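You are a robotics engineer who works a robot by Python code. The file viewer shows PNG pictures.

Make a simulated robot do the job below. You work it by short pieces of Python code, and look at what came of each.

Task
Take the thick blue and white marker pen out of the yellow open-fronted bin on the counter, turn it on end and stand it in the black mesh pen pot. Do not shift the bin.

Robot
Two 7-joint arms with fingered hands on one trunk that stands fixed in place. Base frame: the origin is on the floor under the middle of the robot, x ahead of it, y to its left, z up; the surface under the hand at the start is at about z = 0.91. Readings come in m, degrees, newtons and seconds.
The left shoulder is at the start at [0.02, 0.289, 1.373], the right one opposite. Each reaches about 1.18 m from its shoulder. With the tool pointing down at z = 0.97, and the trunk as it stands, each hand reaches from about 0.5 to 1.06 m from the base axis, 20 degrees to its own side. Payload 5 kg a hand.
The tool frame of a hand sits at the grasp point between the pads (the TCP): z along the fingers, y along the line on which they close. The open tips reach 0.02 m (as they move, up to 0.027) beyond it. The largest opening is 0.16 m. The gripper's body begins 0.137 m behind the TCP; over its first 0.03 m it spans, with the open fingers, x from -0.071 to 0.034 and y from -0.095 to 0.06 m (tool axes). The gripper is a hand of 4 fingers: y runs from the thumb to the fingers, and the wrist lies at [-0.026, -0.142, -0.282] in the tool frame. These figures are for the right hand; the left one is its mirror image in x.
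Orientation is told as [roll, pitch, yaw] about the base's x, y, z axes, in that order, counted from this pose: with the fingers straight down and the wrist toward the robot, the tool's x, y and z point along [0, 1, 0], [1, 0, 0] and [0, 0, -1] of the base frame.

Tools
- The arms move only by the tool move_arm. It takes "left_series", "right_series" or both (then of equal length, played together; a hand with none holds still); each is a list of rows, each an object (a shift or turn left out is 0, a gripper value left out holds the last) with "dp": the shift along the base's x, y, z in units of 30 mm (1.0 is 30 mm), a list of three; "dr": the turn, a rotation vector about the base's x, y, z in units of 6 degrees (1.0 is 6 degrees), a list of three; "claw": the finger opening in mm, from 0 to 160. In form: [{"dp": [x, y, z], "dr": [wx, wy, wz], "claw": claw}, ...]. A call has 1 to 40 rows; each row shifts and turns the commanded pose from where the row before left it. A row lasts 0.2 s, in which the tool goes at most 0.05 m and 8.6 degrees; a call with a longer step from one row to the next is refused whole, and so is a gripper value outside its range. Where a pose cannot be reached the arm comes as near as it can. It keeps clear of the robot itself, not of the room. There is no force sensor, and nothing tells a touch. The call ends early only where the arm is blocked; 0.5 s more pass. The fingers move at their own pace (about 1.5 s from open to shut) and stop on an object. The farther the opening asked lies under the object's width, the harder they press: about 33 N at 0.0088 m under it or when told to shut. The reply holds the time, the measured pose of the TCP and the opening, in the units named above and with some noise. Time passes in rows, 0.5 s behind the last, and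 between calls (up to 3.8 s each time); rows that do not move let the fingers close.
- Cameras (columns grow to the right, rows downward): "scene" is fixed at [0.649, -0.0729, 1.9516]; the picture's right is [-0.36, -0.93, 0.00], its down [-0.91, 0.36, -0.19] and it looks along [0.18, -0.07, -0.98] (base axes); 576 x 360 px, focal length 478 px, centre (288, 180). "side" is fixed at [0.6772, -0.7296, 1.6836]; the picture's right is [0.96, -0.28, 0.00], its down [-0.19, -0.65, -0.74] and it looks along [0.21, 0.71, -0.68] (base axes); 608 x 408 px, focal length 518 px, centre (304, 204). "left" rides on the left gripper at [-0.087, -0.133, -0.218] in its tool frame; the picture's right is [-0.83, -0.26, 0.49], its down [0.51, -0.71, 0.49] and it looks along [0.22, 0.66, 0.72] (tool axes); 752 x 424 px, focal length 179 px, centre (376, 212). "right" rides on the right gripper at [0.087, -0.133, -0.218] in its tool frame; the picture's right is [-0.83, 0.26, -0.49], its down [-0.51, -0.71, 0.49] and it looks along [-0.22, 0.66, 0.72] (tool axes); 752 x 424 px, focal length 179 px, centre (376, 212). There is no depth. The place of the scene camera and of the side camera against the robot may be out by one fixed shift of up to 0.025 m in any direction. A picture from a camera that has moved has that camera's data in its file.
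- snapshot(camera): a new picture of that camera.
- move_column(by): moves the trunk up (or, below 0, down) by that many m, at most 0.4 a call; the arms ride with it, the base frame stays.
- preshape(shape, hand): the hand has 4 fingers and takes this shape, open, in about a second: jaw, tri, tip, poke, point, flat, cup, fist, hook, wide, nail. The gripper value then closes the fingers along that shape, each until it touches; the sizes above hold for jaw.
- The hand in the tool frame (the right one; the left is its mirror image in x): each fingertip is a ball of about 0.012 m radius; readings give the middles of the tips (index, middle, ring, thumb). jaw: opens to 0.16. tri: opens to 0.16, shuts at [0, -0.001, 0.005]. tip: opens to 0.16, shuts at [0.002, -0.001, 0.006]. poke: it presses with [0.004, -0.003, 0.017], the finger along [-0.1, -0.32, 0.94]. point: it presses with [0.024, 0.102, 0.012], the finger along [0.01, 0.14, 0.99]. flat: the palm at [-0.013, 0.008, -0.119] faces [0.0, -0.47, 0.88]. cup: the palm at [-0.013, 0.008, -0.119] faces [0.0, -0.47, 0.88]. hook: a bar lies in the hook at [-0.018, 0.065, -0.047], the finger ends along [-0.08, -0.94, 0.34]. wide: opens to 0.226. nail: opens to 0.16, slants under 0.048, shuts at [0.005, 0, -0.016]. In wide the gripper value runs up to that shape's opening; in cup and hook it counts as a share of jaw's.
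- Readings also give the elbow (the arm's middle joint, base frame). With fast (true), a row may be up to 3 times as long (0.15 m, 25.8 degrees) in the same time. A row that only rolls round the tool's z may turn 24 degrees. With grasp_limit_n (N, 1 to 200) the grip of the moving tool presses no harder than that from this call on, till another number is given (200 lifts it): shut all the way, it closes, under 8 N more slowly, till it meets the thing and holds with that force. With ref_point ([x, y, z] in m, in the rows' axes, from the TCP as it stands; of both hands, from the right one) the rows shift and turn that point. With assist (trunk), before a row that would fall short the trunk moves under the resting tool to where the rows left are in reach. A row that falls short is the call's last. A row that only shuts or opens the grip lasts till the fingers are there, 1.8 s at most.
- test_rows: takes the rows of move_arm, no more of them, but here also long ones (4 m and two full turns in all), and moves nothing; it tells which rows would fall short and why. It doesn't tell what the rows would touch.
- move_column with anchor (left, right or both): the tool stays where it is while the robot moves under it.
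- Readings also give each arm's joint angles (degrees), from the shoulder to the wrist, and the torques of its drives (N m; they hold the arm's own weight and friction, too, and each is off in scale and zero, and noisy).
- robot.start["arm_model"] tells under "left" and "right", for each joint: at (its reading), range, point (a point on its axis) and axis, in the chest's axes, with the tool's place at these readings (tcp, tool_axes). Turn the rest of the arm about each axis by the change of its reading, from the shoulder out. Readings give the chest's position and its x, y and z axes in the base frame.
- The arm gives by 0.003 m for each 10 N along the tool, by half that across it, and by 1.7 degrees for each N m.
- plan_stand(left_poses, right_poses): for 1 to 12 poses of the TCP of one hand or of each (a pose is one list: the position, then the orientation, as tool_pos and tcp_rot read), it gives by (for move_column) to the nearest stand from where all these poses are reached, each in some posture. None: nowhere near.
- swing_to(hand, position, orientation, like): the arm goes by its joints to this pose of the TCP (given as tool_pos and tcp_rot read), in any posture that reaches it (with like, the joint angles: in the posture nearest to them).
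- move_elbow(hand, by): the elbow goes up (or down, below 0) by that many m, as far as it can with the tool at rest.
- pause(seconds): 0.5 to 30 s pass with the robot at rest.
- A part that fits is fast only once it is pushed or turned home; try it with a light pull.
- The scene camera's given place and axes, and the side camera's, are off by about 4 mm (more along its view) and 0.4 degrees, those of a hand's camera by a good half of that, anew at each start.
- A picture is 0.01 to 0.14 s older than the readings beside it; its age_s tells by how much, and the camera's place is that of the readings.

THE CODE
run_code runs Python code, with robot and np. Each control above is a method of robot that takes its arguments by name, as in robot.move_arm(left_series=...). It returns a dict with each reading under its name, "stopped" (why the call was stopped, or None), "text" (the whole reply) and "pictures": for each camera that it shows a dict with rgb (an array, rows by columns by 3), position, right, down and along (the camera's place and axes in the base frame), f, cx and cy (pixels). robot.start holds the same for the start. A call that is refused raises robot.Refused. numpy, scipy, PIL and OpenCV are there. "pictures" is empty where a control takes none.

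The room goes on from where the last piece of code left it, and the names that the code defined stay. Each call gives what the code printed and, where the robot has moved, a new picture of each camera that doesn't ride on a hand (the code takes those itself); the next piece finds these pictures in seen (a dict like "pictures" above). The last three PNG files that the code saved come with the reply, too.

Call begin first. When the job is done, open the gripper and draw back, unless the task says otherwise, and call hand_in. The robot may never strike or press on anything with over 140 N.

Request:
begin()

```text
The code runs in /workdir/runs/start0.
time: 0.0
left_tool_pos: [0.7494, 0.2597, 1.2094]
left_tcp_rot: [0.1, 0.1, 0.1]
left_grip_width: 0.1594
left_shape: jaw
left_fingertips: [[-0.0108, 0.0914, 0.0049], [0.019, 0.0924, 0.0052], [0.0479, 0.093, 0.0003], [-0.0001, -0.0931, 0.0032]]
left_joint angles: [151.2, -0.2, 0.1, 103.3, 0.1, -10.5, 0.1]
left_joint torques: [34.07, 4.78, 1.12, -22.16, -0.45, 4.55, -0.04]
left_elbow: [0.2634, 0.2874, 1.7464]
right_tool_pos: [0.6978, -0.4821, 1.216]
right_tcp_rot: [0.1, 0.1, 0.0]
right_grip_width: 0.1596
right_shape: jaw
right_fingertips: [[0.0115, 0.0912, 0.0048], [-0.0186, 0.0918, 0.0062], [-0.048, 0.0934, 0.0], [0.0004, -0.0929, 0.0025]]
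right_joint angles: [158.0, 23.0, -9.9, 104.5, -11.7, -13.8, -13.4]
right_joint torques: [27.75, -12.17, 6.66, -18.85, 0.29, 4.89, 0.05]
right_elbow: [0.2053, -0.4694, 1.739]
trunk travel left (down, up): [-0.375, 0.315]
chest position: [0.0104, -0.0015, 1.372]
chest axes: [[1.0, 0.0, -0.0074], [0.0, 1.0, 0.0016], [0.0074, -0.0016, 1.0]]
at 0 s; pictures: scene, side
```

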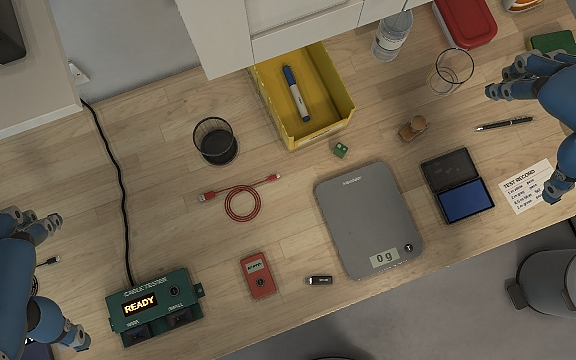

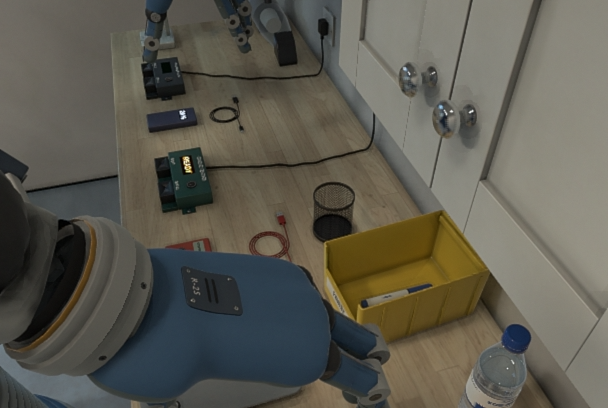

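```python
from PIL import Image
import json
print(robot.start.keys())
print(robot.start['arm_model'])
def save(p,name,scale=2,crop=None):
    im=Image.fromarray(np.asarray(p['rgb']).astype(np.uint8))
    if crop: im=im.crop(crop)
    im=im.resize((int(im.width*scale),int(im.height*scale)),Image.LANCZOS)
    im.save(name)
P={}
for c in ['scene','side','left','right']:
    r=robot.snapshot(camera=c)
    P[c]=r['pictures'][c]
    print(c,{k:v for k,v in P[c].items() if k!='rgb'})
save(P['scene'],'a.png',4,(170,0,450,220))
save(P['left'],'b.png',2)
save(P['right'],'c.png',2)
```

```text
dict_keys(['stopped', 'text', 'time', 'left_tool_pos', 'left_tcp_rot', 'left_grip_width', 'left_shape', 'left_fingertips', 'left_joint angles', 'left_joint torques', 'left_elbow', 'right_tool_pos', 'right_tcp_rot', 'right_grip_width', 'right_shape', 'right_fingertips', 'right_joint angles', 'right_joint torques', 'right_elbow', 'trunk travel left (down, up)', 'chest position', 'chest axes', 'pictures', 'arm_model'])
{'left': {'at': [151.18, -0.17, 0.1, 103.32, 0.06, -10.51, 0.15], 'range': [[-66.0, 170.0], [-23.0, 147.0], [-147.0, 147.0], [2.0, 144.0], [-164.0, 164.0], [-115.0, 115.0], [-172.0, 172.0]], 'point': [[0.0099, 0.2104, 0.0007], [0.0099, 0.2912, 0.0006], [0.0737, 0.291, 0.1186], [0.253, 0.2904, 0.3775], [0.3747, 0.2901, 0.3154], [0.5842, 0.2895, 0.1287], [0.6179, 0.2894, 0.0852]], 'axis': [[0.0, -1.0, 0.0016], [-0.8797, 0.0008, 0.4755], [-0.4755, 0.0016, -0.8797], [0.0029, 1.0, 0.0002], [-0.7465, 0.002, 0.6654], [-0.0022, -1.0, 0.0006], [-0.6126, 0.0018, 0.7904]], 'slides': [False, False, False, False, False, False, False], 'tcp': [0.7304, 0.2625, -0.1513], 'tool_axes': [[0.0002, 1.0, -0.0022], [0.9999, -0.0001, 0.0136], [0.0136, -0.0022, -0.9999]]}, 'right': {'at': [158.02, 22.97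, -9.92, 104.5, -11.65, -13.8, -13.44], 'range': [[-66.0, 170.0], [-23.0, 147.0], [-147.0, 147.0], [2.0, 144.0], [-164.0, 164.0], [-115.0, 115.0], [-172.0, 172.0]], 'point': [[0.0099, -0.2061, 0.0013], [0.0099, -0.2869, 0.0015], [0.0552, -0.3391, 0.1164], [0.192, -0.4664, 0.37], [0.3139, -0.4883, 0.3125], [0.5324, -0.5042, 0.137], [0.5661, -0.5043, 0.0935]], 'axis': [[0.0, -1.0, 0.0016], [0.9301, -0.0006, -0.3674], [0.3382, -0.389, 0.8569], [0.3014, 0.9074, 0.2929], [0.7785, -0.0568, -0.6251], [-0.184, -0.9728, -0.1407], [0.6128, -0.0016, -0.7902]], 'slides': [False, False, False, False, False, False, False], 'tcp': [0.6787, -0.4784, -0.143], 'tool_axes': [[0.0003, 1.0, -0.0018], [0.9999, -0.0003, 0.0138], [0.0138, -0.0018, -0.9999]]}}
scene {'position': array([ 0.649 , -0.0729,  1.9516]), 'right': array([-0.3631, -0.9318,  0.    ]), 'down': array([-0.9149,  0.3565, -0.1894]), 'along': array([ 0.1765, -0.0688, -0.9819]), 'f': 477.9, 'cx': 288.0, 'cy': 180.0, 'age_s': 0.085}
side {'position': array([ 0.6772, -0.7296,  1.6836]), 'right': array([ 0.9591, -0.2831,  0.    ]), 'down': array([-0.1914, -0.6486, -0.7367]), 'along': array([ 0.2085,  0.7065, -0.6762]), 'f': 517.6, 'cx': 304.0, 'cy': 204.0, 'age_s': 0.072}
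left {'position': array([0.6149, 0.1712, 1.4287]), 'right': array([-0.2574, -0.8347, -0.4868]), 'down': array([-0.7101,  0.5049, -0.4906]), 'along': array([ 0.6553,  0.2195, -0.7228]), 'f': 179.1, 'cx': 376.0, 'cy': 212.0, 'age_s': 0.095}
right {'position': array([ 0.5637, -0.395 ,  1.4347]), 'right': array([ 0.2589, -0.8358,  0.4842]), 'down': array([-0.7098, -0.5046, -0.4914]), 'along': array([ 0.655 , -0.2164, -0.7239]), 'f': 179.1, 'cx': 376.0, 'cy': 212.0, 'age_s': 0.074}
at 0 s; pictures: a.png, b.png, c.png
```

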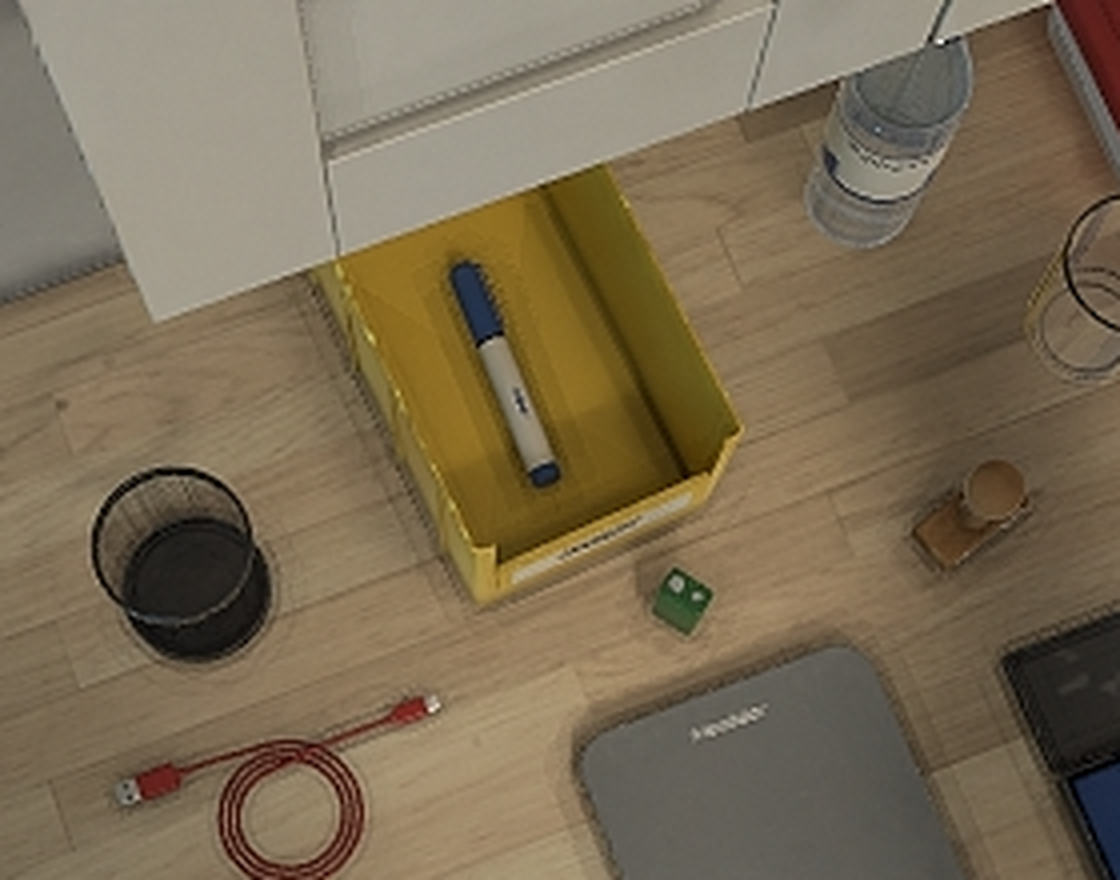

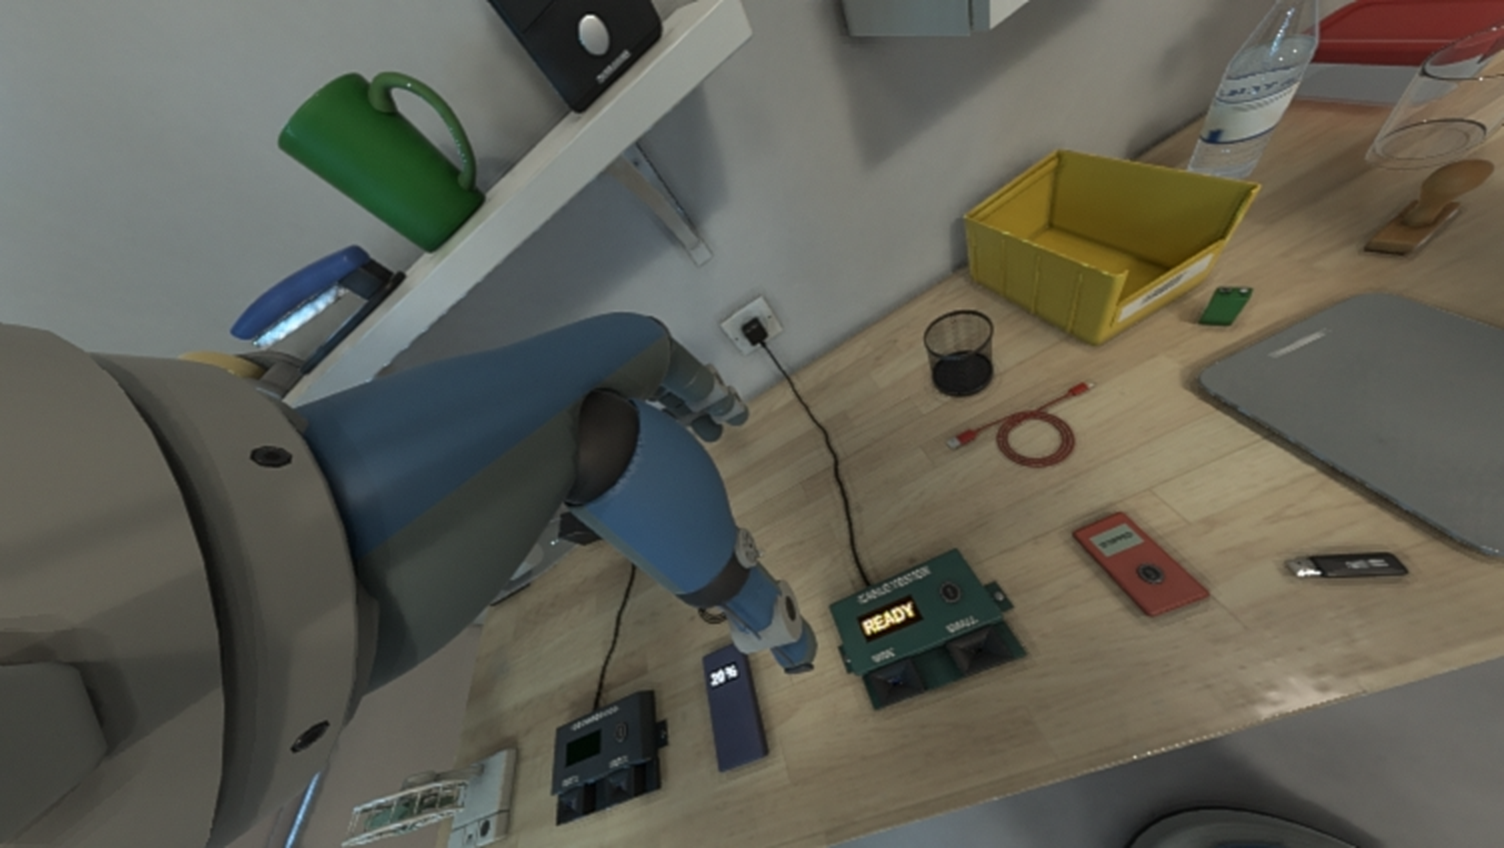

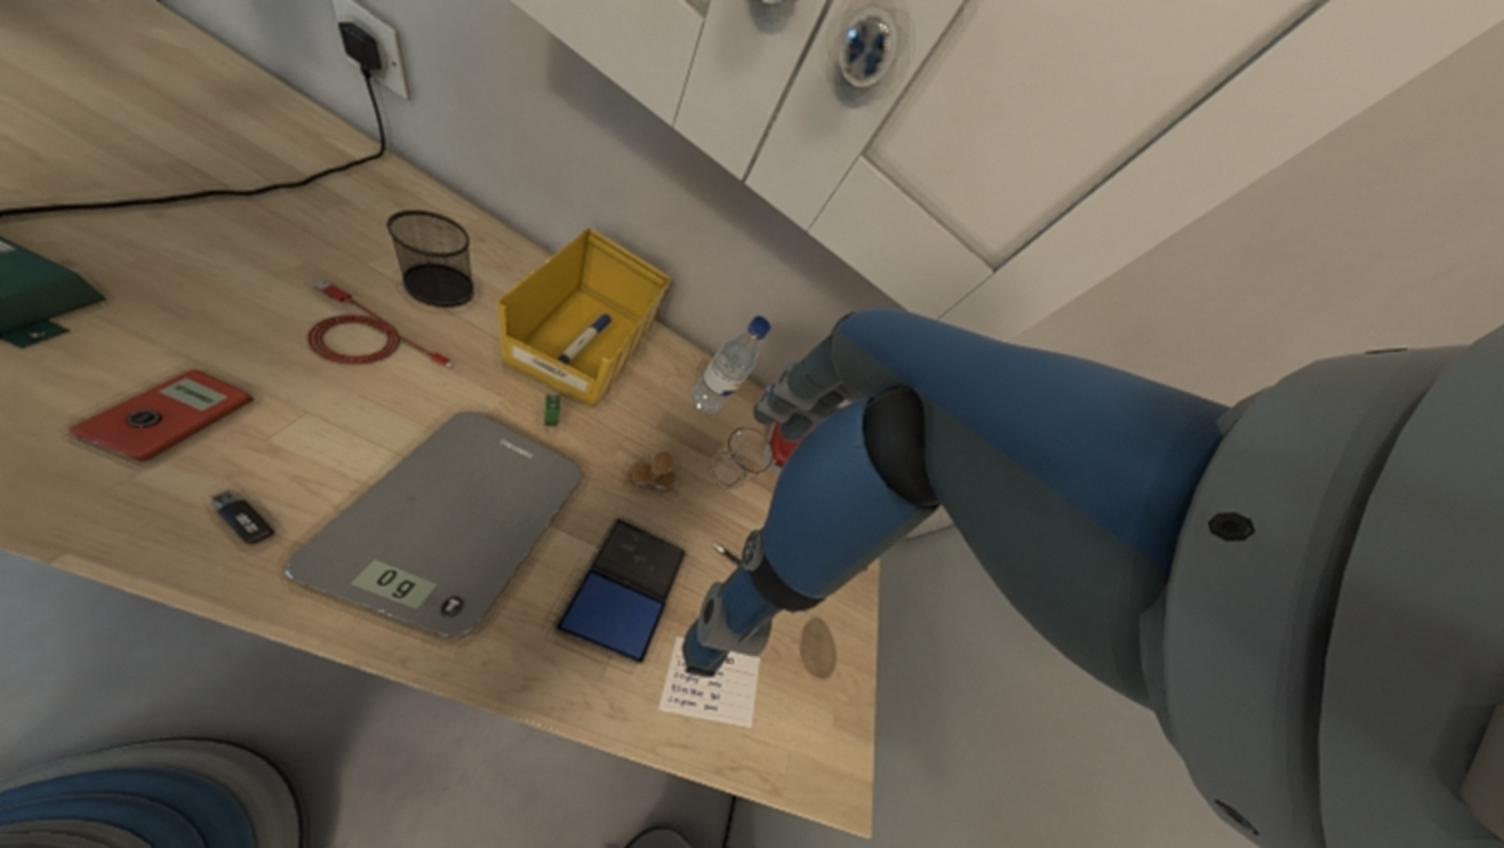

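```python
save(P['side'],'a.png',5,(290,160,540,370))
save(P['right'],'b.png',7,(180,80,370,230))
save(P['left'],'c.png',7,(450,60,650,210))
```

```text
at 0 s; pictures: a.png, b.png, c.png
```

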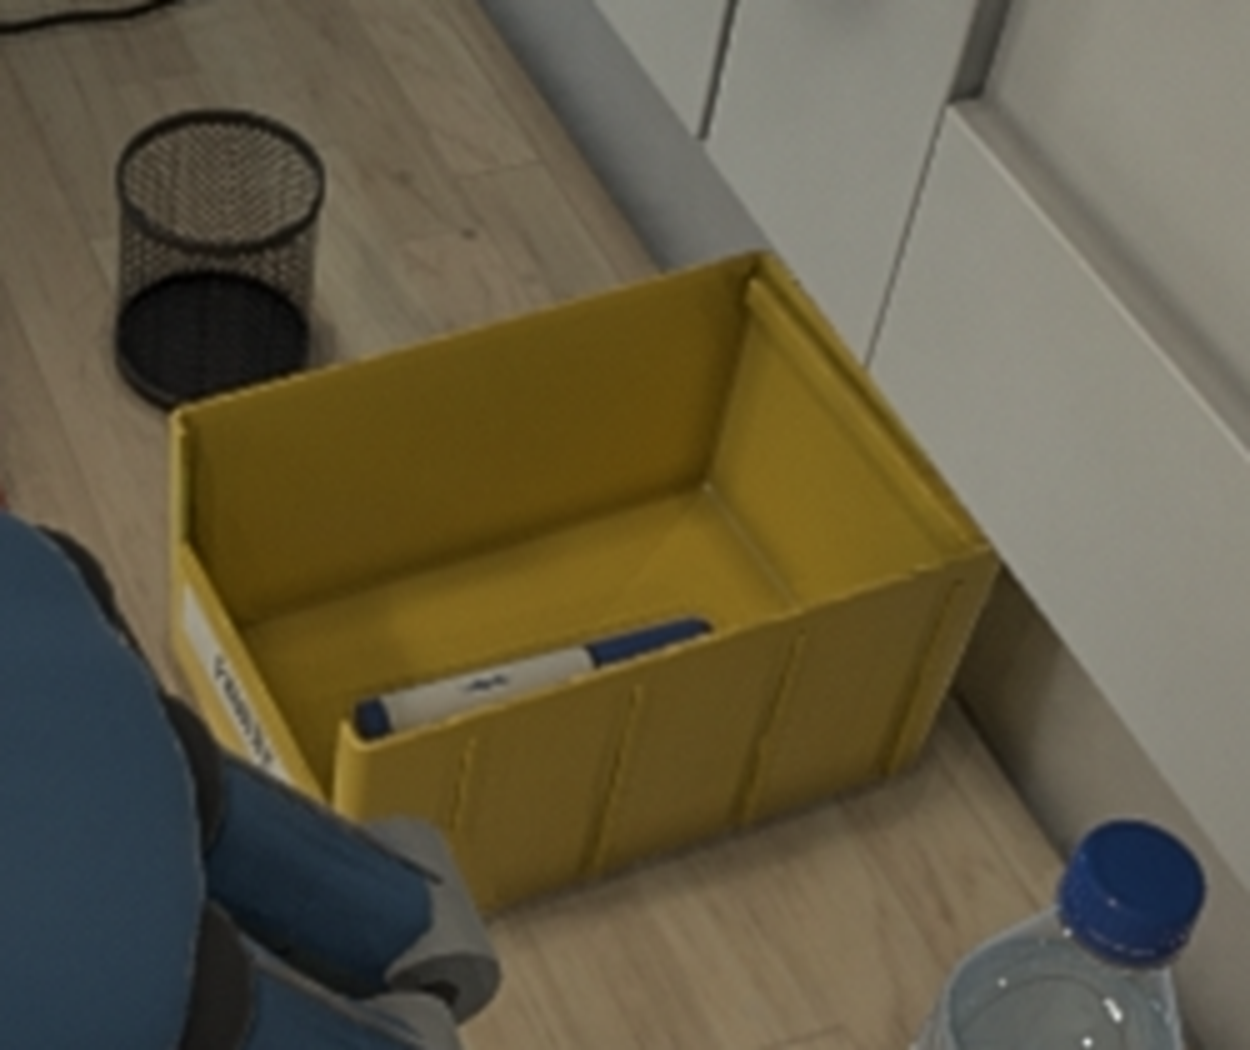

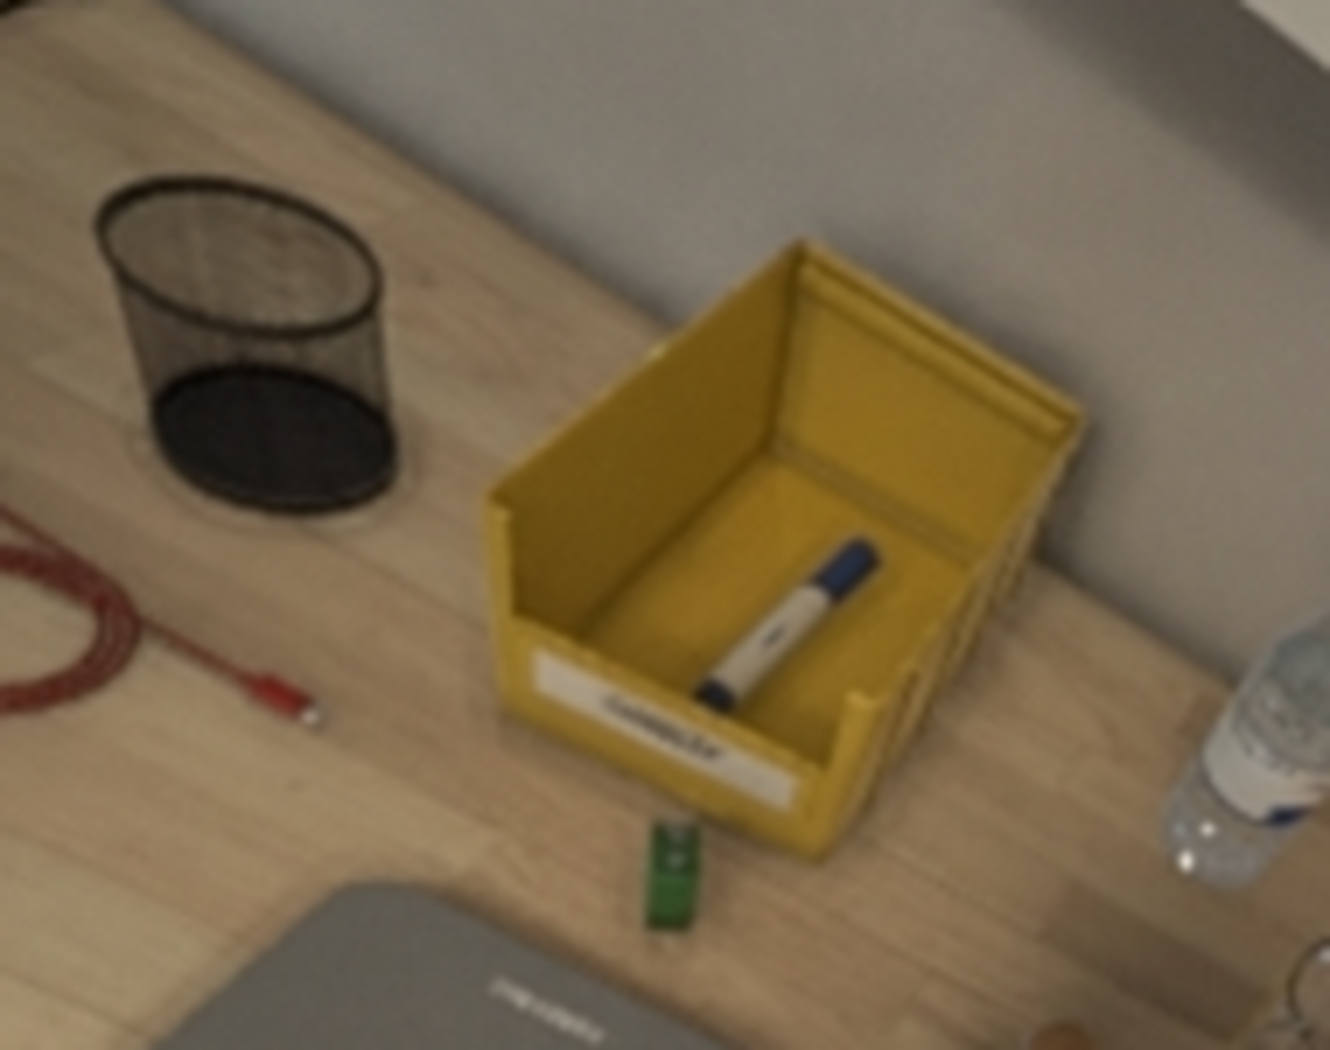

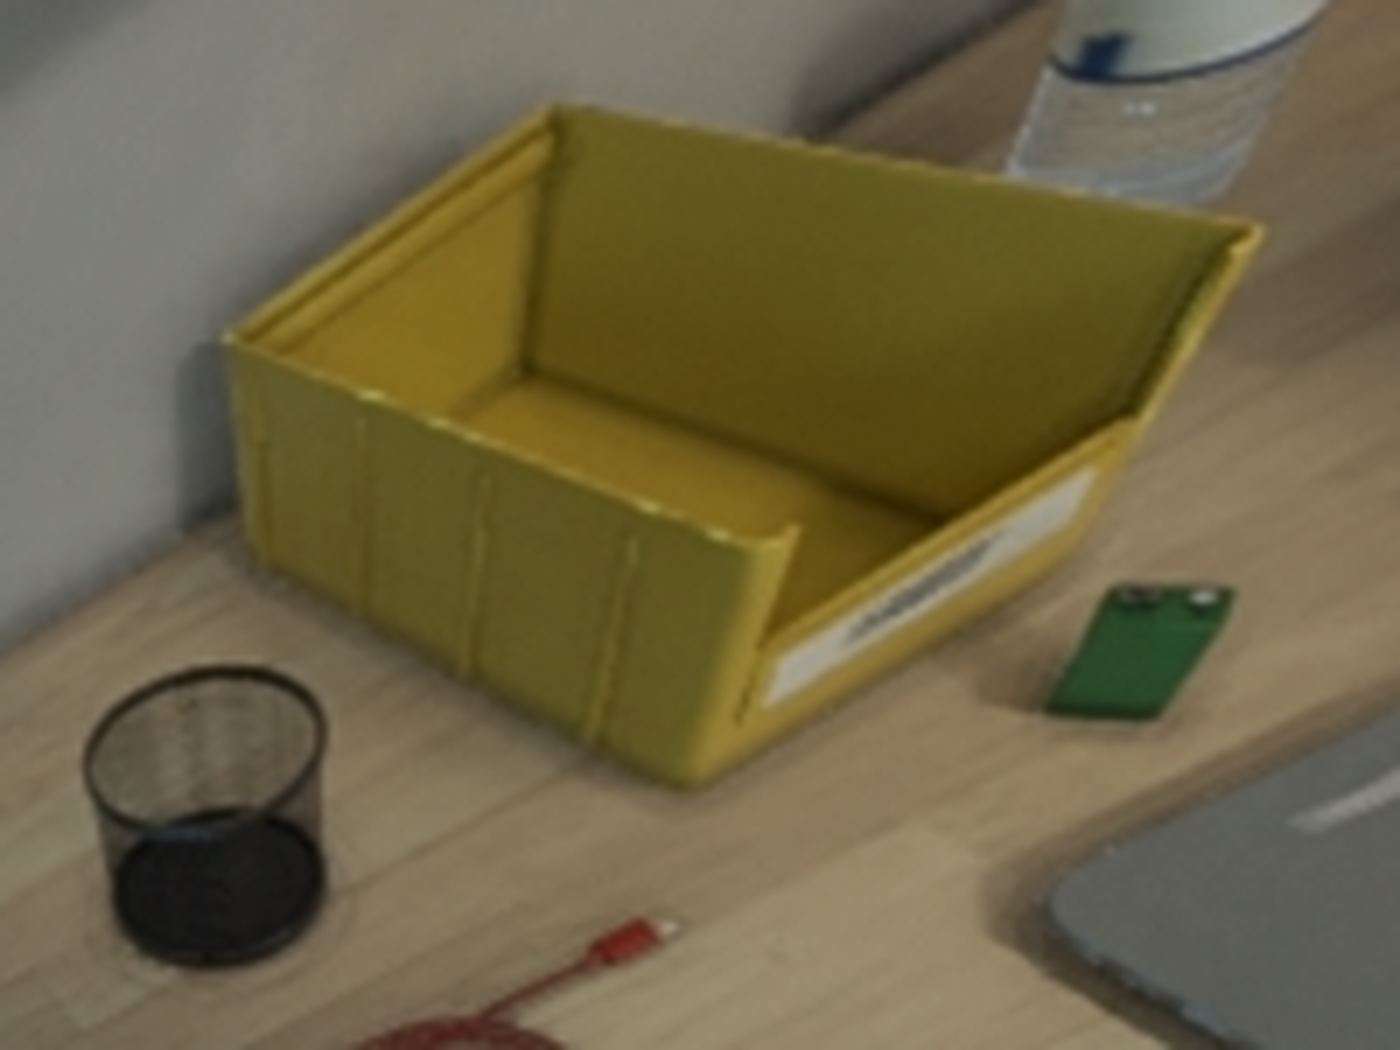

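```python
def ray(p,u,v):
    d=np.array(p['along'])+np.array(p['right'])*(u-p['cx'])/p['f']+np.array(p['down'])*(v-p['cy'])/p['f']
    return np.array(p['position']),d/np.linalg.norm(d)
def tri(rs):
    A=np.zeros((3,3));b=np.zeros(3)
    for o,d in rs:
        M=np.eye(3)-np.outer(d,d);A+=M;b+=M@o
    x=np.linalg.solve(A,b)
    return x,[round(float(np.linalg.norm((np.eye(3)-np.outer(d,d))@(x-o))),4) for o,d in rs]
def proj(p,x):
    d=np.array(x)-p['position'];z=d@p['along']
    return np.array([p['cx']+p['f']*(d@p['right'])/z,p['cy']+p['f']*(d@p['down'])/z])
def onz(p,u,v,z):
    o,d=ray(p,u,v);return o+d*(z-o[2])/d[2]
cr={'scene':(4,170,0),'side':(5,290,160),'right':(7,180,80),'left':(7,450,60)}
def R_(c,u,v):
    s,x0,y0=cr[c];return ray(P[c],x0+u/s,y0+v/s)
pts={
'bin FL top':dict(scene=(478,548),side=(175,412),right=(492,495),left=(755,545)),
'bin FR top':dict(scene=(743,430),side=(352,748),right=(870,703),left=(1264,230)),
'bin BL top':dict(side=(762,252),right=(803,240),left=(228,338)),
'bin BR top':dict(side=(998,548),right=(1085,410),left=(555,102)),
'bin FL bot':dict(scene=(480,603),right=(503,712),left=(690,790)),
'lip L':dict(scene=(498,566),side=(190,545),right=(515,618),left=(765,650)),
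'lip R':dict(scene=(708,474),right=(830,768),left=(1130,418)),
'floor BL':dict(side=(708,485),right=(772,447)),
'cap end':dict(scene=(463,264),side=(708,628),right=(868,545)),
'cap/white':dict(scene=(491,340),side=(590,660),right=(823,592)),
'tail':dict(scene=(545,482),side=(360,718),right=(705,703)),
'pot top':dict(scene=(173,546),side=(221,181),right=(239,257),left=(206,750)),
'pot bot':dict(scene=(197,590),side=(212,340),right=(275,438),left=(218,886)),
'batt top':dict(scene=(686,588),right=(676,845),left=(1170,598)),
}
for k,v in pts.items():
    x,e=tri([R_(c,*uv) for c,uv in v.items()])
    print(k,x.round(4),e)
    if 'left' in v and 'right' in v:
        x,e=tri([R_(c,*v[c]) for c in ('left','right')]);print('    hands',x.round(4),e)
    if 'scene' in v and 'side' in v:
        x,e=tri([R_(c,*v[c]) for c in ('scene','side')]);print('    fixed',x.round(4),e)
```

```text
bin FL top [ 0.8852 -0.1597  1.037 ] [0.0137, 0.0027, 0.0067, 0.0061]
    hands [ 0.882  -0.1534  1.0359] [0.0005, 0.0005]
    fixed [ 0.8841 -0.1693  1.0516] [0.005, 0.005]
bin FR top [ 0.8933 -0.3046  1.0366] [0.0149, 0.0016, 0.0103, 0.0044]
    hands [ 0.8876 -0.296   1.0379] [0.0007, 0.0007]
    fixed [ 0.8926 -0.3131  1.0511] [0.0055, 0.0055]
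bin BL top [ 1.1136 -0.1375  1.0332] [0.0028, 0.0028, 0.0022]
    hands [ 1.1087 -0.1365  1.0358] [0.0007, 0.0007]
bin BR top [ 1.1232 -0.2843  1.0338] [0.0033, 0.0043, 0.0016]
    hands [ 1.1178 -0.2813  1.0381] [0.0007, 0.0007]
bin FL bot [ 0.8868 -0.1635  0.9136] [0.0136, 0.0094, 0.0052]
    hands [ 0.8802 -0.157   0.9164] [0.0003, 0.0003]
lip L [ 0.885  -0.172   0.9823] [0.0146, 0.001, 0.0104, 0.0059]
    hands [ 0.8774 -0.1648  0.9846] [0.0001, 0.0001]
    fixed [ 0.8868 -0.1815  0.9959] [0.0046, 0.0046]
lip R [ 0.8958 -0.2948  0.98  ] [0.0122, 0.0086, 0.005]
    hands [ 0.8906 -0.2872  0.982 ] [0.0007, 0.0007]
floor BL [ 1.1216 -0.1337  0.8989] [0.0005, 0.0005]
cap end [ 1.0686 -0.226   0.9378] [0.0119, 0.0009, 0.0113]
    fixed [ 1.0684 -0.2322  0.9475] [0.0052, 0.0052]
cap/white [ 1.0222 -0.226   0.9371] [0.0098, 0.0016, 0.0092]
    fixed [ 1.0226 -0.2311  0.9439] [0.0047, 0.0047]
tail [ 0.934  -0.2236  0.9325] [0.0112, 0.0009, 0.0113]
    fixed [ 0.9358 -0.2294  0.9405] [0.0048, 0.0048]
pot top [ 0.9485 -0.0193  1.0075] [0.0141, 0.0008, 0.0094, 0.0058]
    hands [ 0.9406 -0.0138  1.0097] [0.0002, 0.0002]
    fixed [ 0.9496 -0.0296  1.0195] [0.0051, 0.0051]
pot bot [ 0.9488 -0.019   0.9189] [0.0143, 0.0007, 0.0091, 0.0056]
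    hands [ 0.9416 -0.0137  0.9212] [0.0003, 0.0003]
    fixed [ 0.9496 -0.0295  0.9323] [0.0053, 0.0053]
batt top [ 0.8449 -0.2645  0.9572] [0.0135, 0.0097, 0.0048]
    hands [ 0.839  -0.2569  0.9596] [0.0005, 0.0005]
at 0 s; pictures: none, as the robot has not moved
```

```python
# calibrate fixed cameras by a shift against the hand cameras
from scipy.optimize import least_squares
from scipy.spatial.transform import Rotation as Rot
H={k:tri([R_(c,*v[c]) for c in ('left','right')])[0] for k,v in pts.items() if 'left' in v and 'right' in v}
SH={}
for c in ('scene','side'):
    s,x0,y0=cr[c]
    ks=[k for k in H if c in pts[k]]
    def res(d):
        p=dict(P[c]);p['position']=P[c]['position']+d
        return np.concatenate([proj(p,H[k])-np.array([x0+pts[k][c][0]/s,y0+pts[k][c][1]/s]) for k in ks]+[d*30])
    o=least_squares(res,np.zeros(3));SH[c]=o.x;print(c,o.x.round(4),o.fun.round(1))
def fix(p,c):
    p=dict(p)
    if c in SH: p['position']=np.array(p['position'])+SH[c]
    return p
Q={c:fix(P[c],c) for c in P}
def R2(c,u,v):
    s,x0,y0=cr[c];return ray(Q[c],x0+u/s,y0+v/s)
for k in ['cap end','cap/white','tail','floor BL']:
    x,e=tri([R2(c,*uv) for c,uv in pts[k].items()]);print(k,x.round(4),e)
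oth={'door gap':dict(scene=(403,10),side=(431,188),right=(372.5,90)),
'seam':dict(scene=(358,26.5),right=(337.5,62.5)),
'cab corner':dict(scene=(208.5,80),left=(493.5,15)),
'bottle cap':dict(side=(517,334),right=(380,162)),
'knob R':dict(side=(443,119),right=(433,25)),
'glass rim':dict(scene=(455,65),right=(375,225)),
}
for k,v in oth.items():
    x,e=tri([ray(Q[c],*uv) for c,uv in v.items()]);print(k,x.round(4),e)
```

```text
scene [-0.0106  0.0161 -0.0147] [-0.7 -1.3 -0.7  0.   0.5  0.3  0.2  1.2 -0.  -1.7  0.2  0.9  0.2  0.7
  0.3 -0.1 -0.3  0.5 -0.4]
side [-0.0043  0.0082 -0.0013] [ 2.3  1.4  0.2 -1.1  0.4  1.   0.7 -1.5 -2.  -0.1 -1.3  0.3 -0.7  0.3
 -0.1  0.2 -0. ]
cap end [ 1.0638 -0.217   0.9328] [0.0005, 0.0014, 0.001]
cap/white [ 1.0177 -0.2168  0.9317] [0.0021, 0.0005, 0.0019]
tail [ 0.9302 -0.2137  0.9256] [0.0001, 0.0011, 0.0011]
floor BL [ 1.1066 -0.1401  0.9148] [0.0009, 0.0009]
door gap [ 0.9268 -0.3474  1.3077] [0.0031, 0.0034, 0.0017]
seam [ 0.9246 -0.277   1.3072] [0.0017, 0.0017]
cab corner [ 0.927  -0.048   1.3042] [0.0014, 0.0014]
bottle cap [ 1.0324 -0.4452  1.1221] [0.0018, 0.0018]
knob R [ 0.9023 -0.3831  1.424 ] [0.0028, 0.0028]
glass rim [ 0.9085 -0.5376  0.9985] [0.0005, 0.0005]
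at 0 s; pictures: none, as the robot has not moved
```

```python
R0=np.array([[0,1,0],[1,0,0],[0,0,-1]],float).T
def Rx(a): return Rot.from_euler('x',a,degrees=True).as_matrix()
def Ry(a): return Rot.from_euler('y',a,degrees=True).as_matrix()
def Rz(a): return Rot.from_euler('z',a,degrees=True).as_matrix()
def rpy2R(r): return Rot.from_euler('xyz',r,degrees=True).as_matrix()@R0
def R2rpy(R): return Rot.from_matrix(R@R0.T).as_euler('xyz',degrees=True)
S=dict(robot.start)
CMD={h:(np.array(S[h+'_tool_pos']),rpy2R(S[h+'_tcp_rot'])) for h in ('left','right')}
def rows_to(p0,Ra,p1,Rb,step=0.03,ang=6,claw=None,n=None):
    rv=Rot.from_matrix(Rb@Ra.T).as_rotvec(degrees=True);dp=np.array(p1)-p0
    if n is None: n=int(max(1,np.ceil(np.linalg.norm(dp)/step),np.ceil(np.linalg.norm(rv)/ang)))
    rows=[]
    for i in range(n):
        r={'dp':(dp/n/0.03).tolist(),'dr':(rv/n/6).tolist()}
        if claw is not None: r['claw']=claw
        rows.append(r)
    return rows
for a in (25,30,35,40,45):
    Rg=Ry(-a)@Rz(90)@R0
    p=np.array([0.965,-0.215,0.925])
    print(a,R2rpy(Rg).round(1),(p+Rg@[-0.026,-0.142,-0.282]).round(3))
    print(robot.plan_stand(right_poses=[list(p)+list(R2rpy(Rg))])['text'])
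    print(robot.test_rows(right_series=rows_to(*CMD['right'],p,Rg,n=1))['text'])
```

```text
25 [-25.   0.  90.] [ 0.869 -0.357  1.192]
by: None
right hand would fall short: row 1 (row 1: the arm is stretched; short by 0.005 m and 1.0 degrees; the last pose is in reach with the trunk moved by -0.05 m; with assist the robot looks for a place from which the rows are in reach)
right fingertips at the last pose, as now bent (base frame): [[0.955, -0.123, 0.919], [0.982, -0.122, 0.931], [1.006, -0.121, 0.948], [0.964, -0.307, 0.925]]
30 [-30.   0.  90.] [ 0.847 -0.357  1.182]
by: None
every row is in reach
right fingertips at the last pose, as now bent (base frame): [[0.955, -0.123, 0.918], [0.982, -0.122, 0.932], [1.004, -0.121, 0.952], [0.964, -0.307, 0.925]]
35 [-35.   0.  90.] [ 0.825 -0.357  1.171]
by: -0.1
every row is in reach
right fingertips at the last pose, as now bent (base frame): [[0.956, -0.123, 0.918], [0.981, -0.122, 0.934], [1.002, -0.121, 0.956], [0.964, -0.307, 0.925]]
40 [-40.   0.  90.] [ 0.804 -0.357  1.158]
by: -0.2
every row is in reach
right fingertips at the last pose, as now bent (base frame): [[0.957, -0.123, 0.917], [0.981, -0.122, 0.936], [0.999, -0.121, 0.959], [0.964, -0.307, 0.925]]
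45 [-45.  -0.  90.] [ 0.784 -0.357  1.143]
by: -0.2
every row is in reach
right fingertips at the last pose, as now bent (base frame): [[0.958, -0.123, 0.917], [0.98, -0.122, 0.937], [0.996, -0.121, 0.962], [0.965, -0.307, 0.926]]
at 0 s; pictures: scene, side
```

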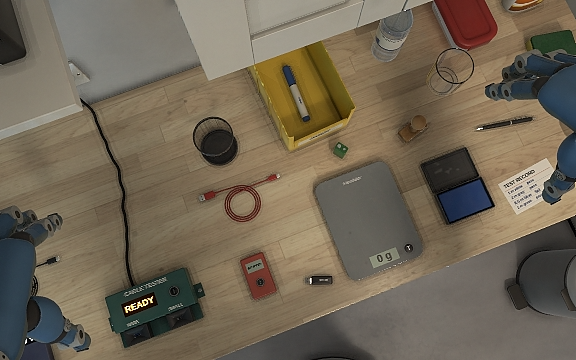

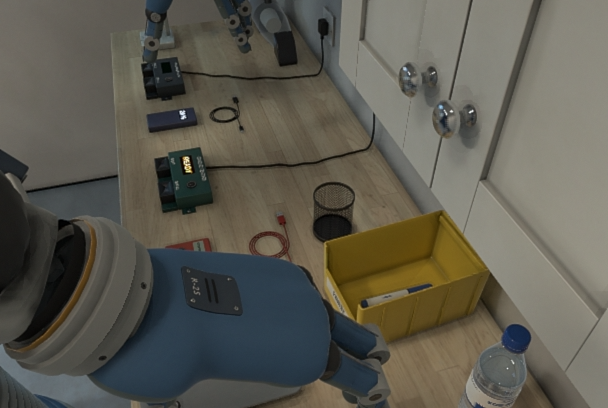

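```python
def upd(r):
    global S
    for k,v in r.items():
        if k not in('pictures',): S[k]=v
    return r
def show(h='right'):
    print('t',S['time'],h,'pos',np.round(S[h+'_tool_pos'],4),'rot',S[h+'_tcp_rot'],'w',S[h+'_grip_width'],'stopped',S['stopped'])
    print('  tips',S[h+'_fingertips'],'\n  q',S[h+'_joint angles'],'tau',S[h+'_joint torques'],'elbow',S[h+'_elbow'],'chest',S['chest position'])
def goto(h,p,R=None,claw=None,step=0.03,ang=6,n=None,test=True,**kw):
    p0,Ra=CMD[h]
    if R is None: R=Ra
    if p is None: p=p0
    rows=rows_to(p0,Ra,p,R,step,ang,claw,n)
    if test:
        t=robot.test_rows(**{h+'_series':rows[:40]})['text']
        if 'every row is in reach' not in t:
            print('NOT MOVED',t);return None
    for i in range(0,len(rows),40):
        r=upd(robot.move_arm(**{h+'_series':rows[i:i+40]},**kw))
        if r['stopped']:
            print(r['text']);CMD[h]=(np.array(S[h+'_tool_pos']),rpy2R(S[h+'_tcp_rot']));return r
    CMD[h]=(np.array(p,float),R)
    return r
def snap(c):
    r=upd(robot.snapshot(camera=c));return fix(r['pictures'][c],c)
goto('right',[0.72,-0.12,1.18],R0)
r=upd(robot.preshape(shape='tip',hand='right'));show()
r=goto('right',None,claw=45,n=1);show()
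print(r['text'])
A={c:snap(c) for c in ('left','right','side','scene')}
save(A['left'],'a.png',2);save(A['right'],'b.png',2);save(A['side'],'c.png',2)
```

```text
t 5.0 right pos [ 0.7169 -0.1176  1.181 ] rot [0.0, 0.1, -0.1] w 0.1601 stopped None
  tips [[0.0024, 0.0924, 0.0041], [-0.0161, -0.0058, -0.0661], [-0.045, -0.0115, -0.0839], [0.0004, -0.0929, 0.0025]] 
  q [152.5, -15.7, 6.2, 106.7, 6.8, -7.5, 10.2] tau [28.5, 10.08, -3.13, -17.99, -0.26, 4.92, -0.14] elbow [0.2506, -0.1622, 1.7367] chest [0.0091, 0.0022, 1.3718]
t 7.8 right pos [ 0.7171 -0.1175  1.1805] rot [0.0, 0.1, 0.0] w 0.0423 stopped None
  tips [[0.0007, 0.0337, 0.0072], [-0.0159, -0.0055, -0.0737], [-0.0448, -0.0117, -0.0874], [-0.0006, -0.036, 0.0044]] 
  q [152.5, -15.6, 6.3, 106.7, 6.7, -7.5, 10.2] tau [28.29, 10.84, -2.41, -18.62, -0.2, 4.9, -0.04] elbow [0.2509, -0.1648, 1.7404] chest [0.0093, 0.0021, 1.3718]
time: 7.8
left_tool_pos: [0.7474, 0.2606, 1.2098]
left_tcp_rot: [0.0, 0.1, 0.1]
left_grip_width: 0.1594
left_shape: jaw
left_fingertips: [[-0.0108, 0.0914, 0.0049], [0.019, 0.0924, 0.0052], [0.0479, 0.093, 0.0003], [-0.0001, -0.0931, 0.0032]]
left_joint angles: [151.2, -0.4, 0.1, 103.3, 0.1, -10.6, 0.2]
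left_joint torques: [33.5, 3.47, 2.47, -22.7, -0.26, 4.41, 0.2]
left_elbow: [0.2668, 0.2873, 1.7513]
right_tool_pos: [0.7171, -0.1175, 1.1805]
right_tcp_rot: [0.0, 0.1, 0.0]
right_grip_width: 0.0423
right_shape: tip
right_fingertips: [[0.0007, 0.0337, 0.0072], [-0.0159, -0.0055, -0.0737], [-0.0448, -0.0117, -0.0874], [-0.0006, -0.036, 0.0044]]
right_joint angles: [152.5, -15.6, 6.3, 106.7, 6.7, -7.5, 10.2]
right_joint torques: [28.29, 10.84, -2.41, -18.62, -0.2, 4.9, -0.04]
right_elbow: [0.2509, -0.1648, 1.7404]
right joints allow a turn about the tool's z of: [10.0, -160.0]
trunk travel left (down, up): [-0.375, 0.315]
chest position: [0.0093, 0.0021, 1.3718]
chest axes: [[1.0, 0.0, -0.0075], [0.0, 1.0, -0.001], [0.0075, 0.001, 1.0]]
at 8 s; pictures: scene, side, a.png, b.png, c.png
```

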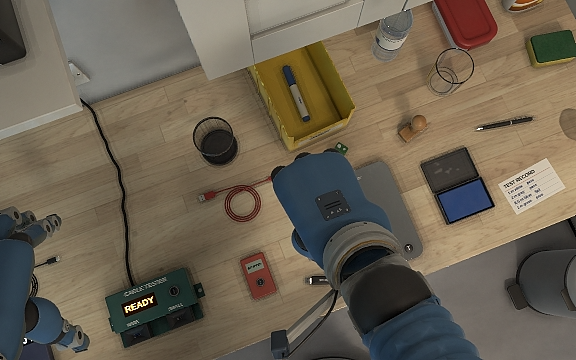

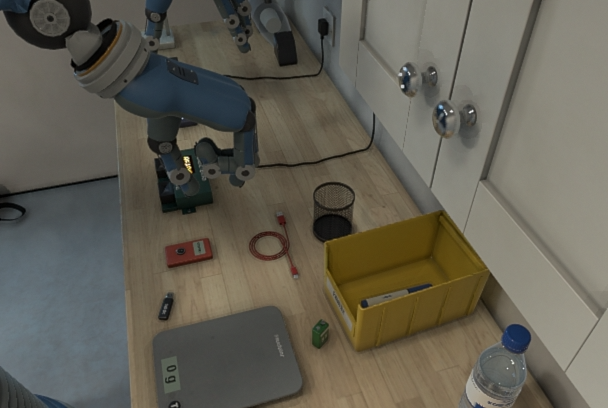

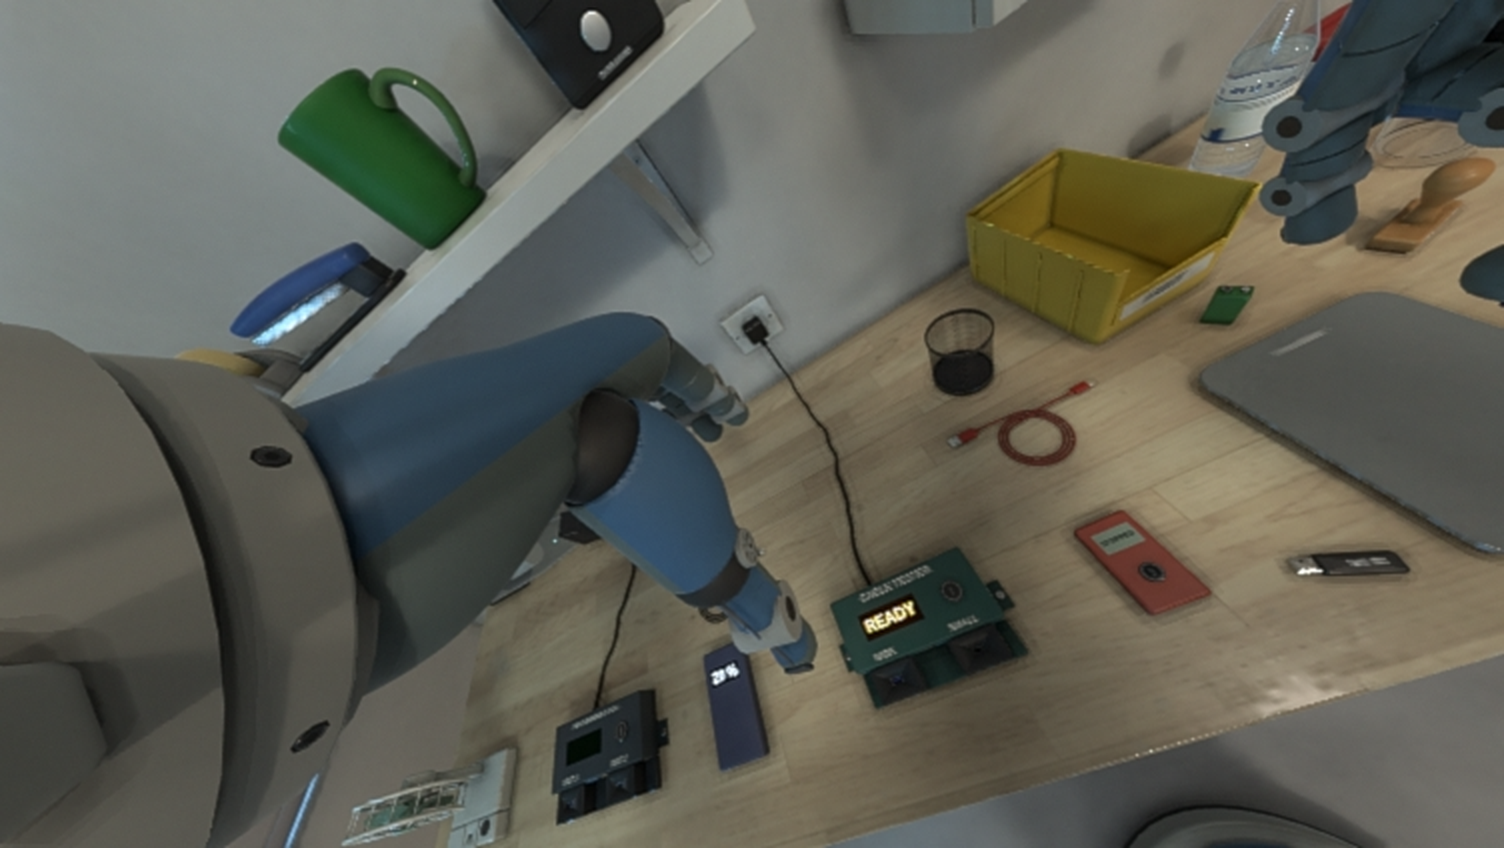

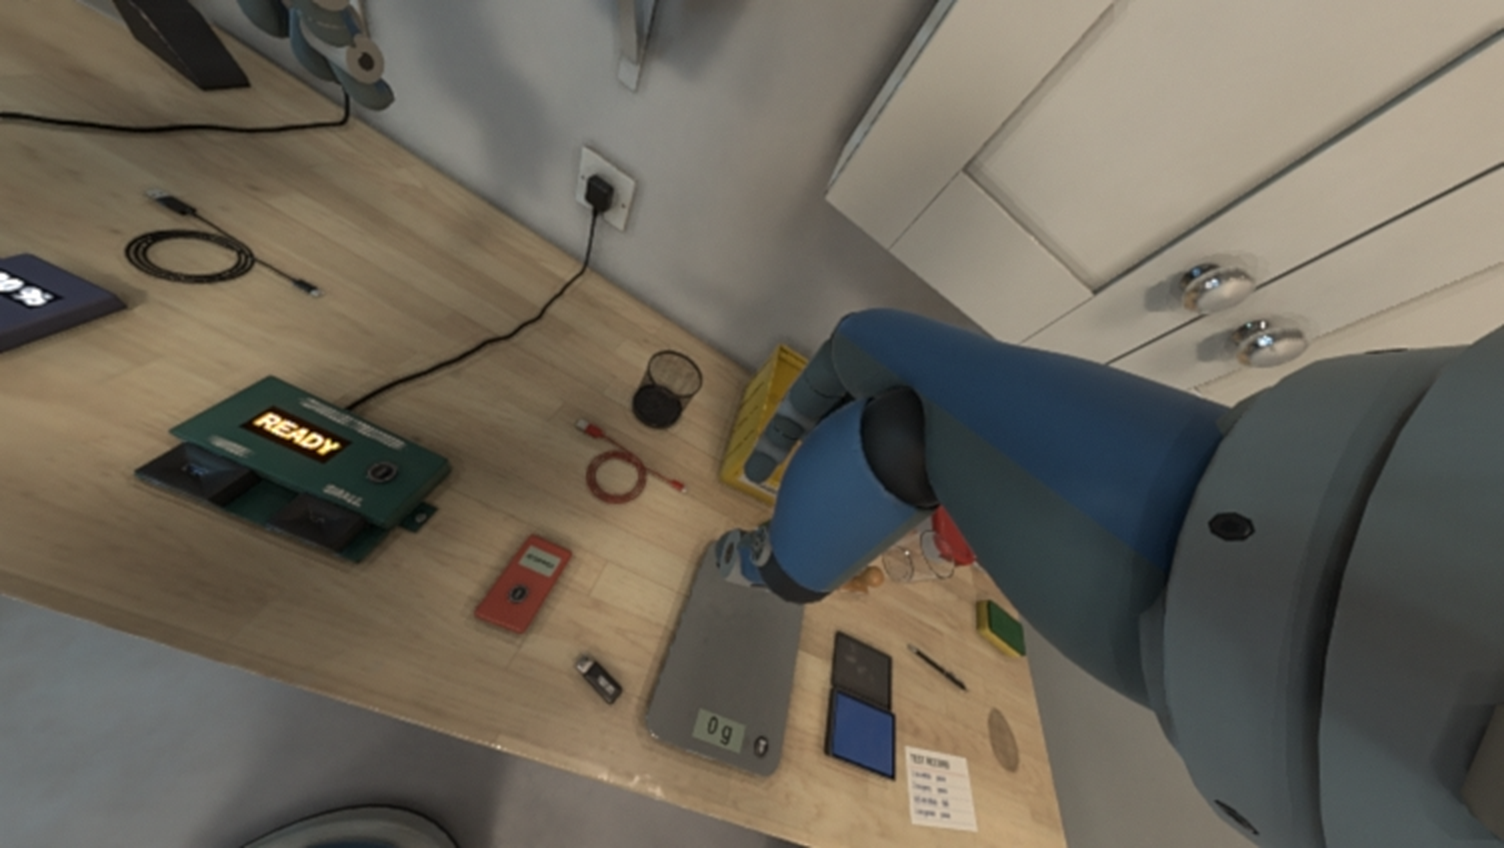

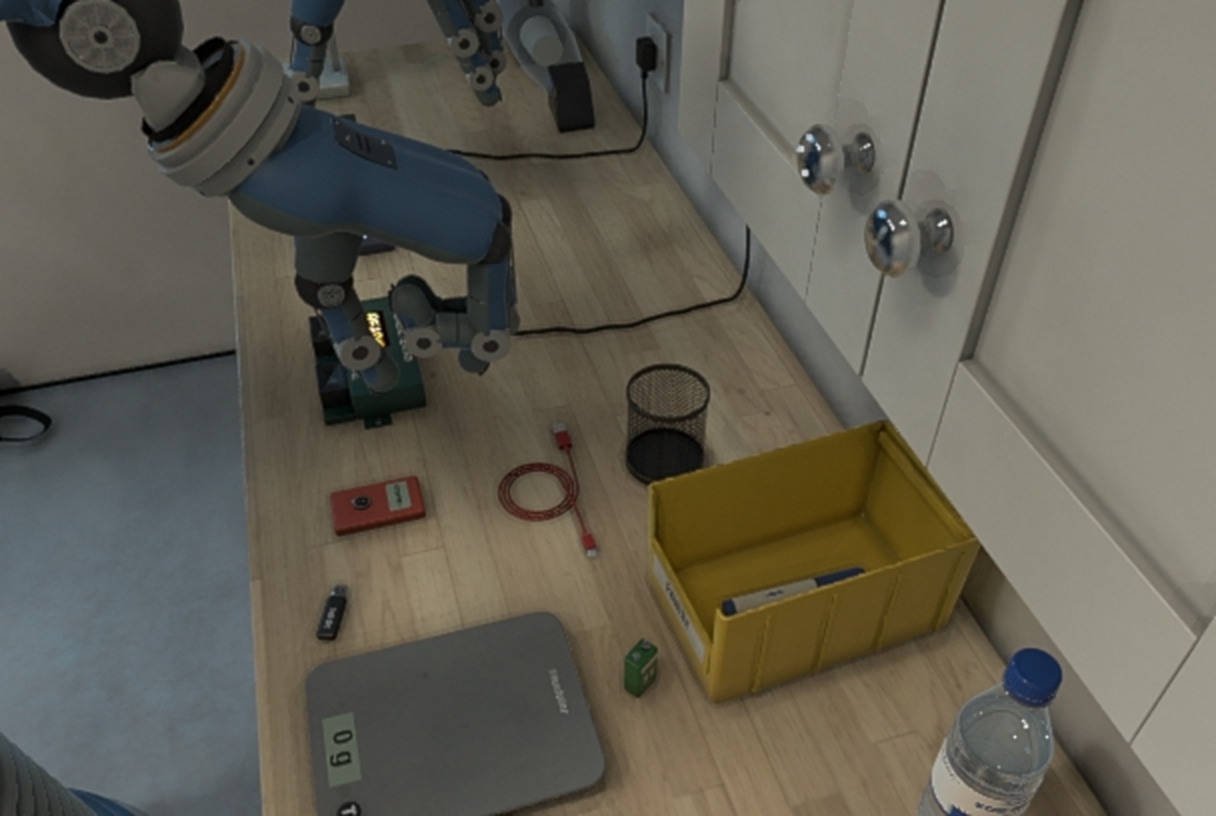

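```python
import cv2
def pose(h='right'): return np.array(S[h+'_tool_pos']),rpy2R(S[h+'_tcp_rot'])
def rect(p,o,eu,ev,ur,vr,res=0.0003,grid=0.02,name=None):
    us=np.arange(ur[0],ur[1],res);vs=np.arange(vr[0],vr[1],res)
    U,V=np.meshgrid(us,vs)
    X=o+U[...,None]*eu+V[...,None]*ev-p['position']
    z=X@p['along']
    mx=(p['cx']+p['f']*(X@p['right'])/z-0.5).astype(np.float32);my=(p['cy']+p['f']*(X@p['down'])/z-0.5).astype(np.float32)
    im=cv2.remap(np.asarray(p['rgb']).astype(np.uint8),mx,my,cv2.INTER_CUBIC)
    im=(255*(im/255.)**0.7).astype(np.uint8)
    ov=im.copy()
    for g in np.arange(np.ceil(ur[0]/grid)*grid,ur[1],grid):
        x=int((g-ur[0])/res);cv2.line(ov,(x,0),(x,im.shape[0]),(255,255,0),1)
    for g in np.arange(np.ceil(vr[0]/grid)*grid,vr[1],grid):
        y=int((g-vr[0])/res);cv2.line(ov,(0,y),(im.shape[1],y),(255,255,0),1)
    im=cv2.addWeighted(im,0.7,ov,0.3,0)
    for g in np.arange(np.ceil(ur[0]/grid)*grid,ur[1],grid):
        x=int((g-ur[0])/res);cv2.putText(im,'%d'%round(g*1000),(x+2,14),0,0.45,(255,0,0),1)
    for g in np.arange(np.ceil(vr[0]/grid)*grid,vr[1],grid):
        y=int((g-vr[0])/res);cv2.putText(im,'%d'%round(g*1000),(2,y-2),0,0.45,(255,0,0),1)
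    if name: Image.fromarray(im).save(name)
    return im
r=goto('right',[0.72,-0.04,1.22],Rx(85)@R0);show()
if r:
    A={c:snap(c) for c in ('left','right','side','scene')}
    p,R=pose()
    print('view dir in tool',R.T@(p+R@[0,0,-0.08]-A['scene']['position']))
    rect(A['scene'],p,R[:,1],R[:,2],(-0.2,0.12),(-0.28,0.04),name='a.png')
    save(A['left'],'b.png',2)
```

```text
t 12.5 right pos [ 0.7187 -0.0374  1.224 ] rot [85.0, -0.1, -0.3] w 0.0427 stopped None
  tips [[0.0007, 0.0337, 0.0072], [-0.0159, -0.0055, -0.0737], [-0.0448, -0.0117, -0.0874], [-0.0006, -0.036, 0.0044]] 
  q [66.6, 53.4, 100.8, 107.4, -15.5, 0.6, -3.5] tau [30.57, 3.55, 18.29, 3.96, -0.98, 0.06, -0.13] elbow [0.2904, -0.629, 1.2632] chest [0.0108, -0.0015, 1.3741]
view dir in tool [-0.70860652  0.07898861  0.00190133]
at 12 s; pictures: scene, side, a.png, b.png
```

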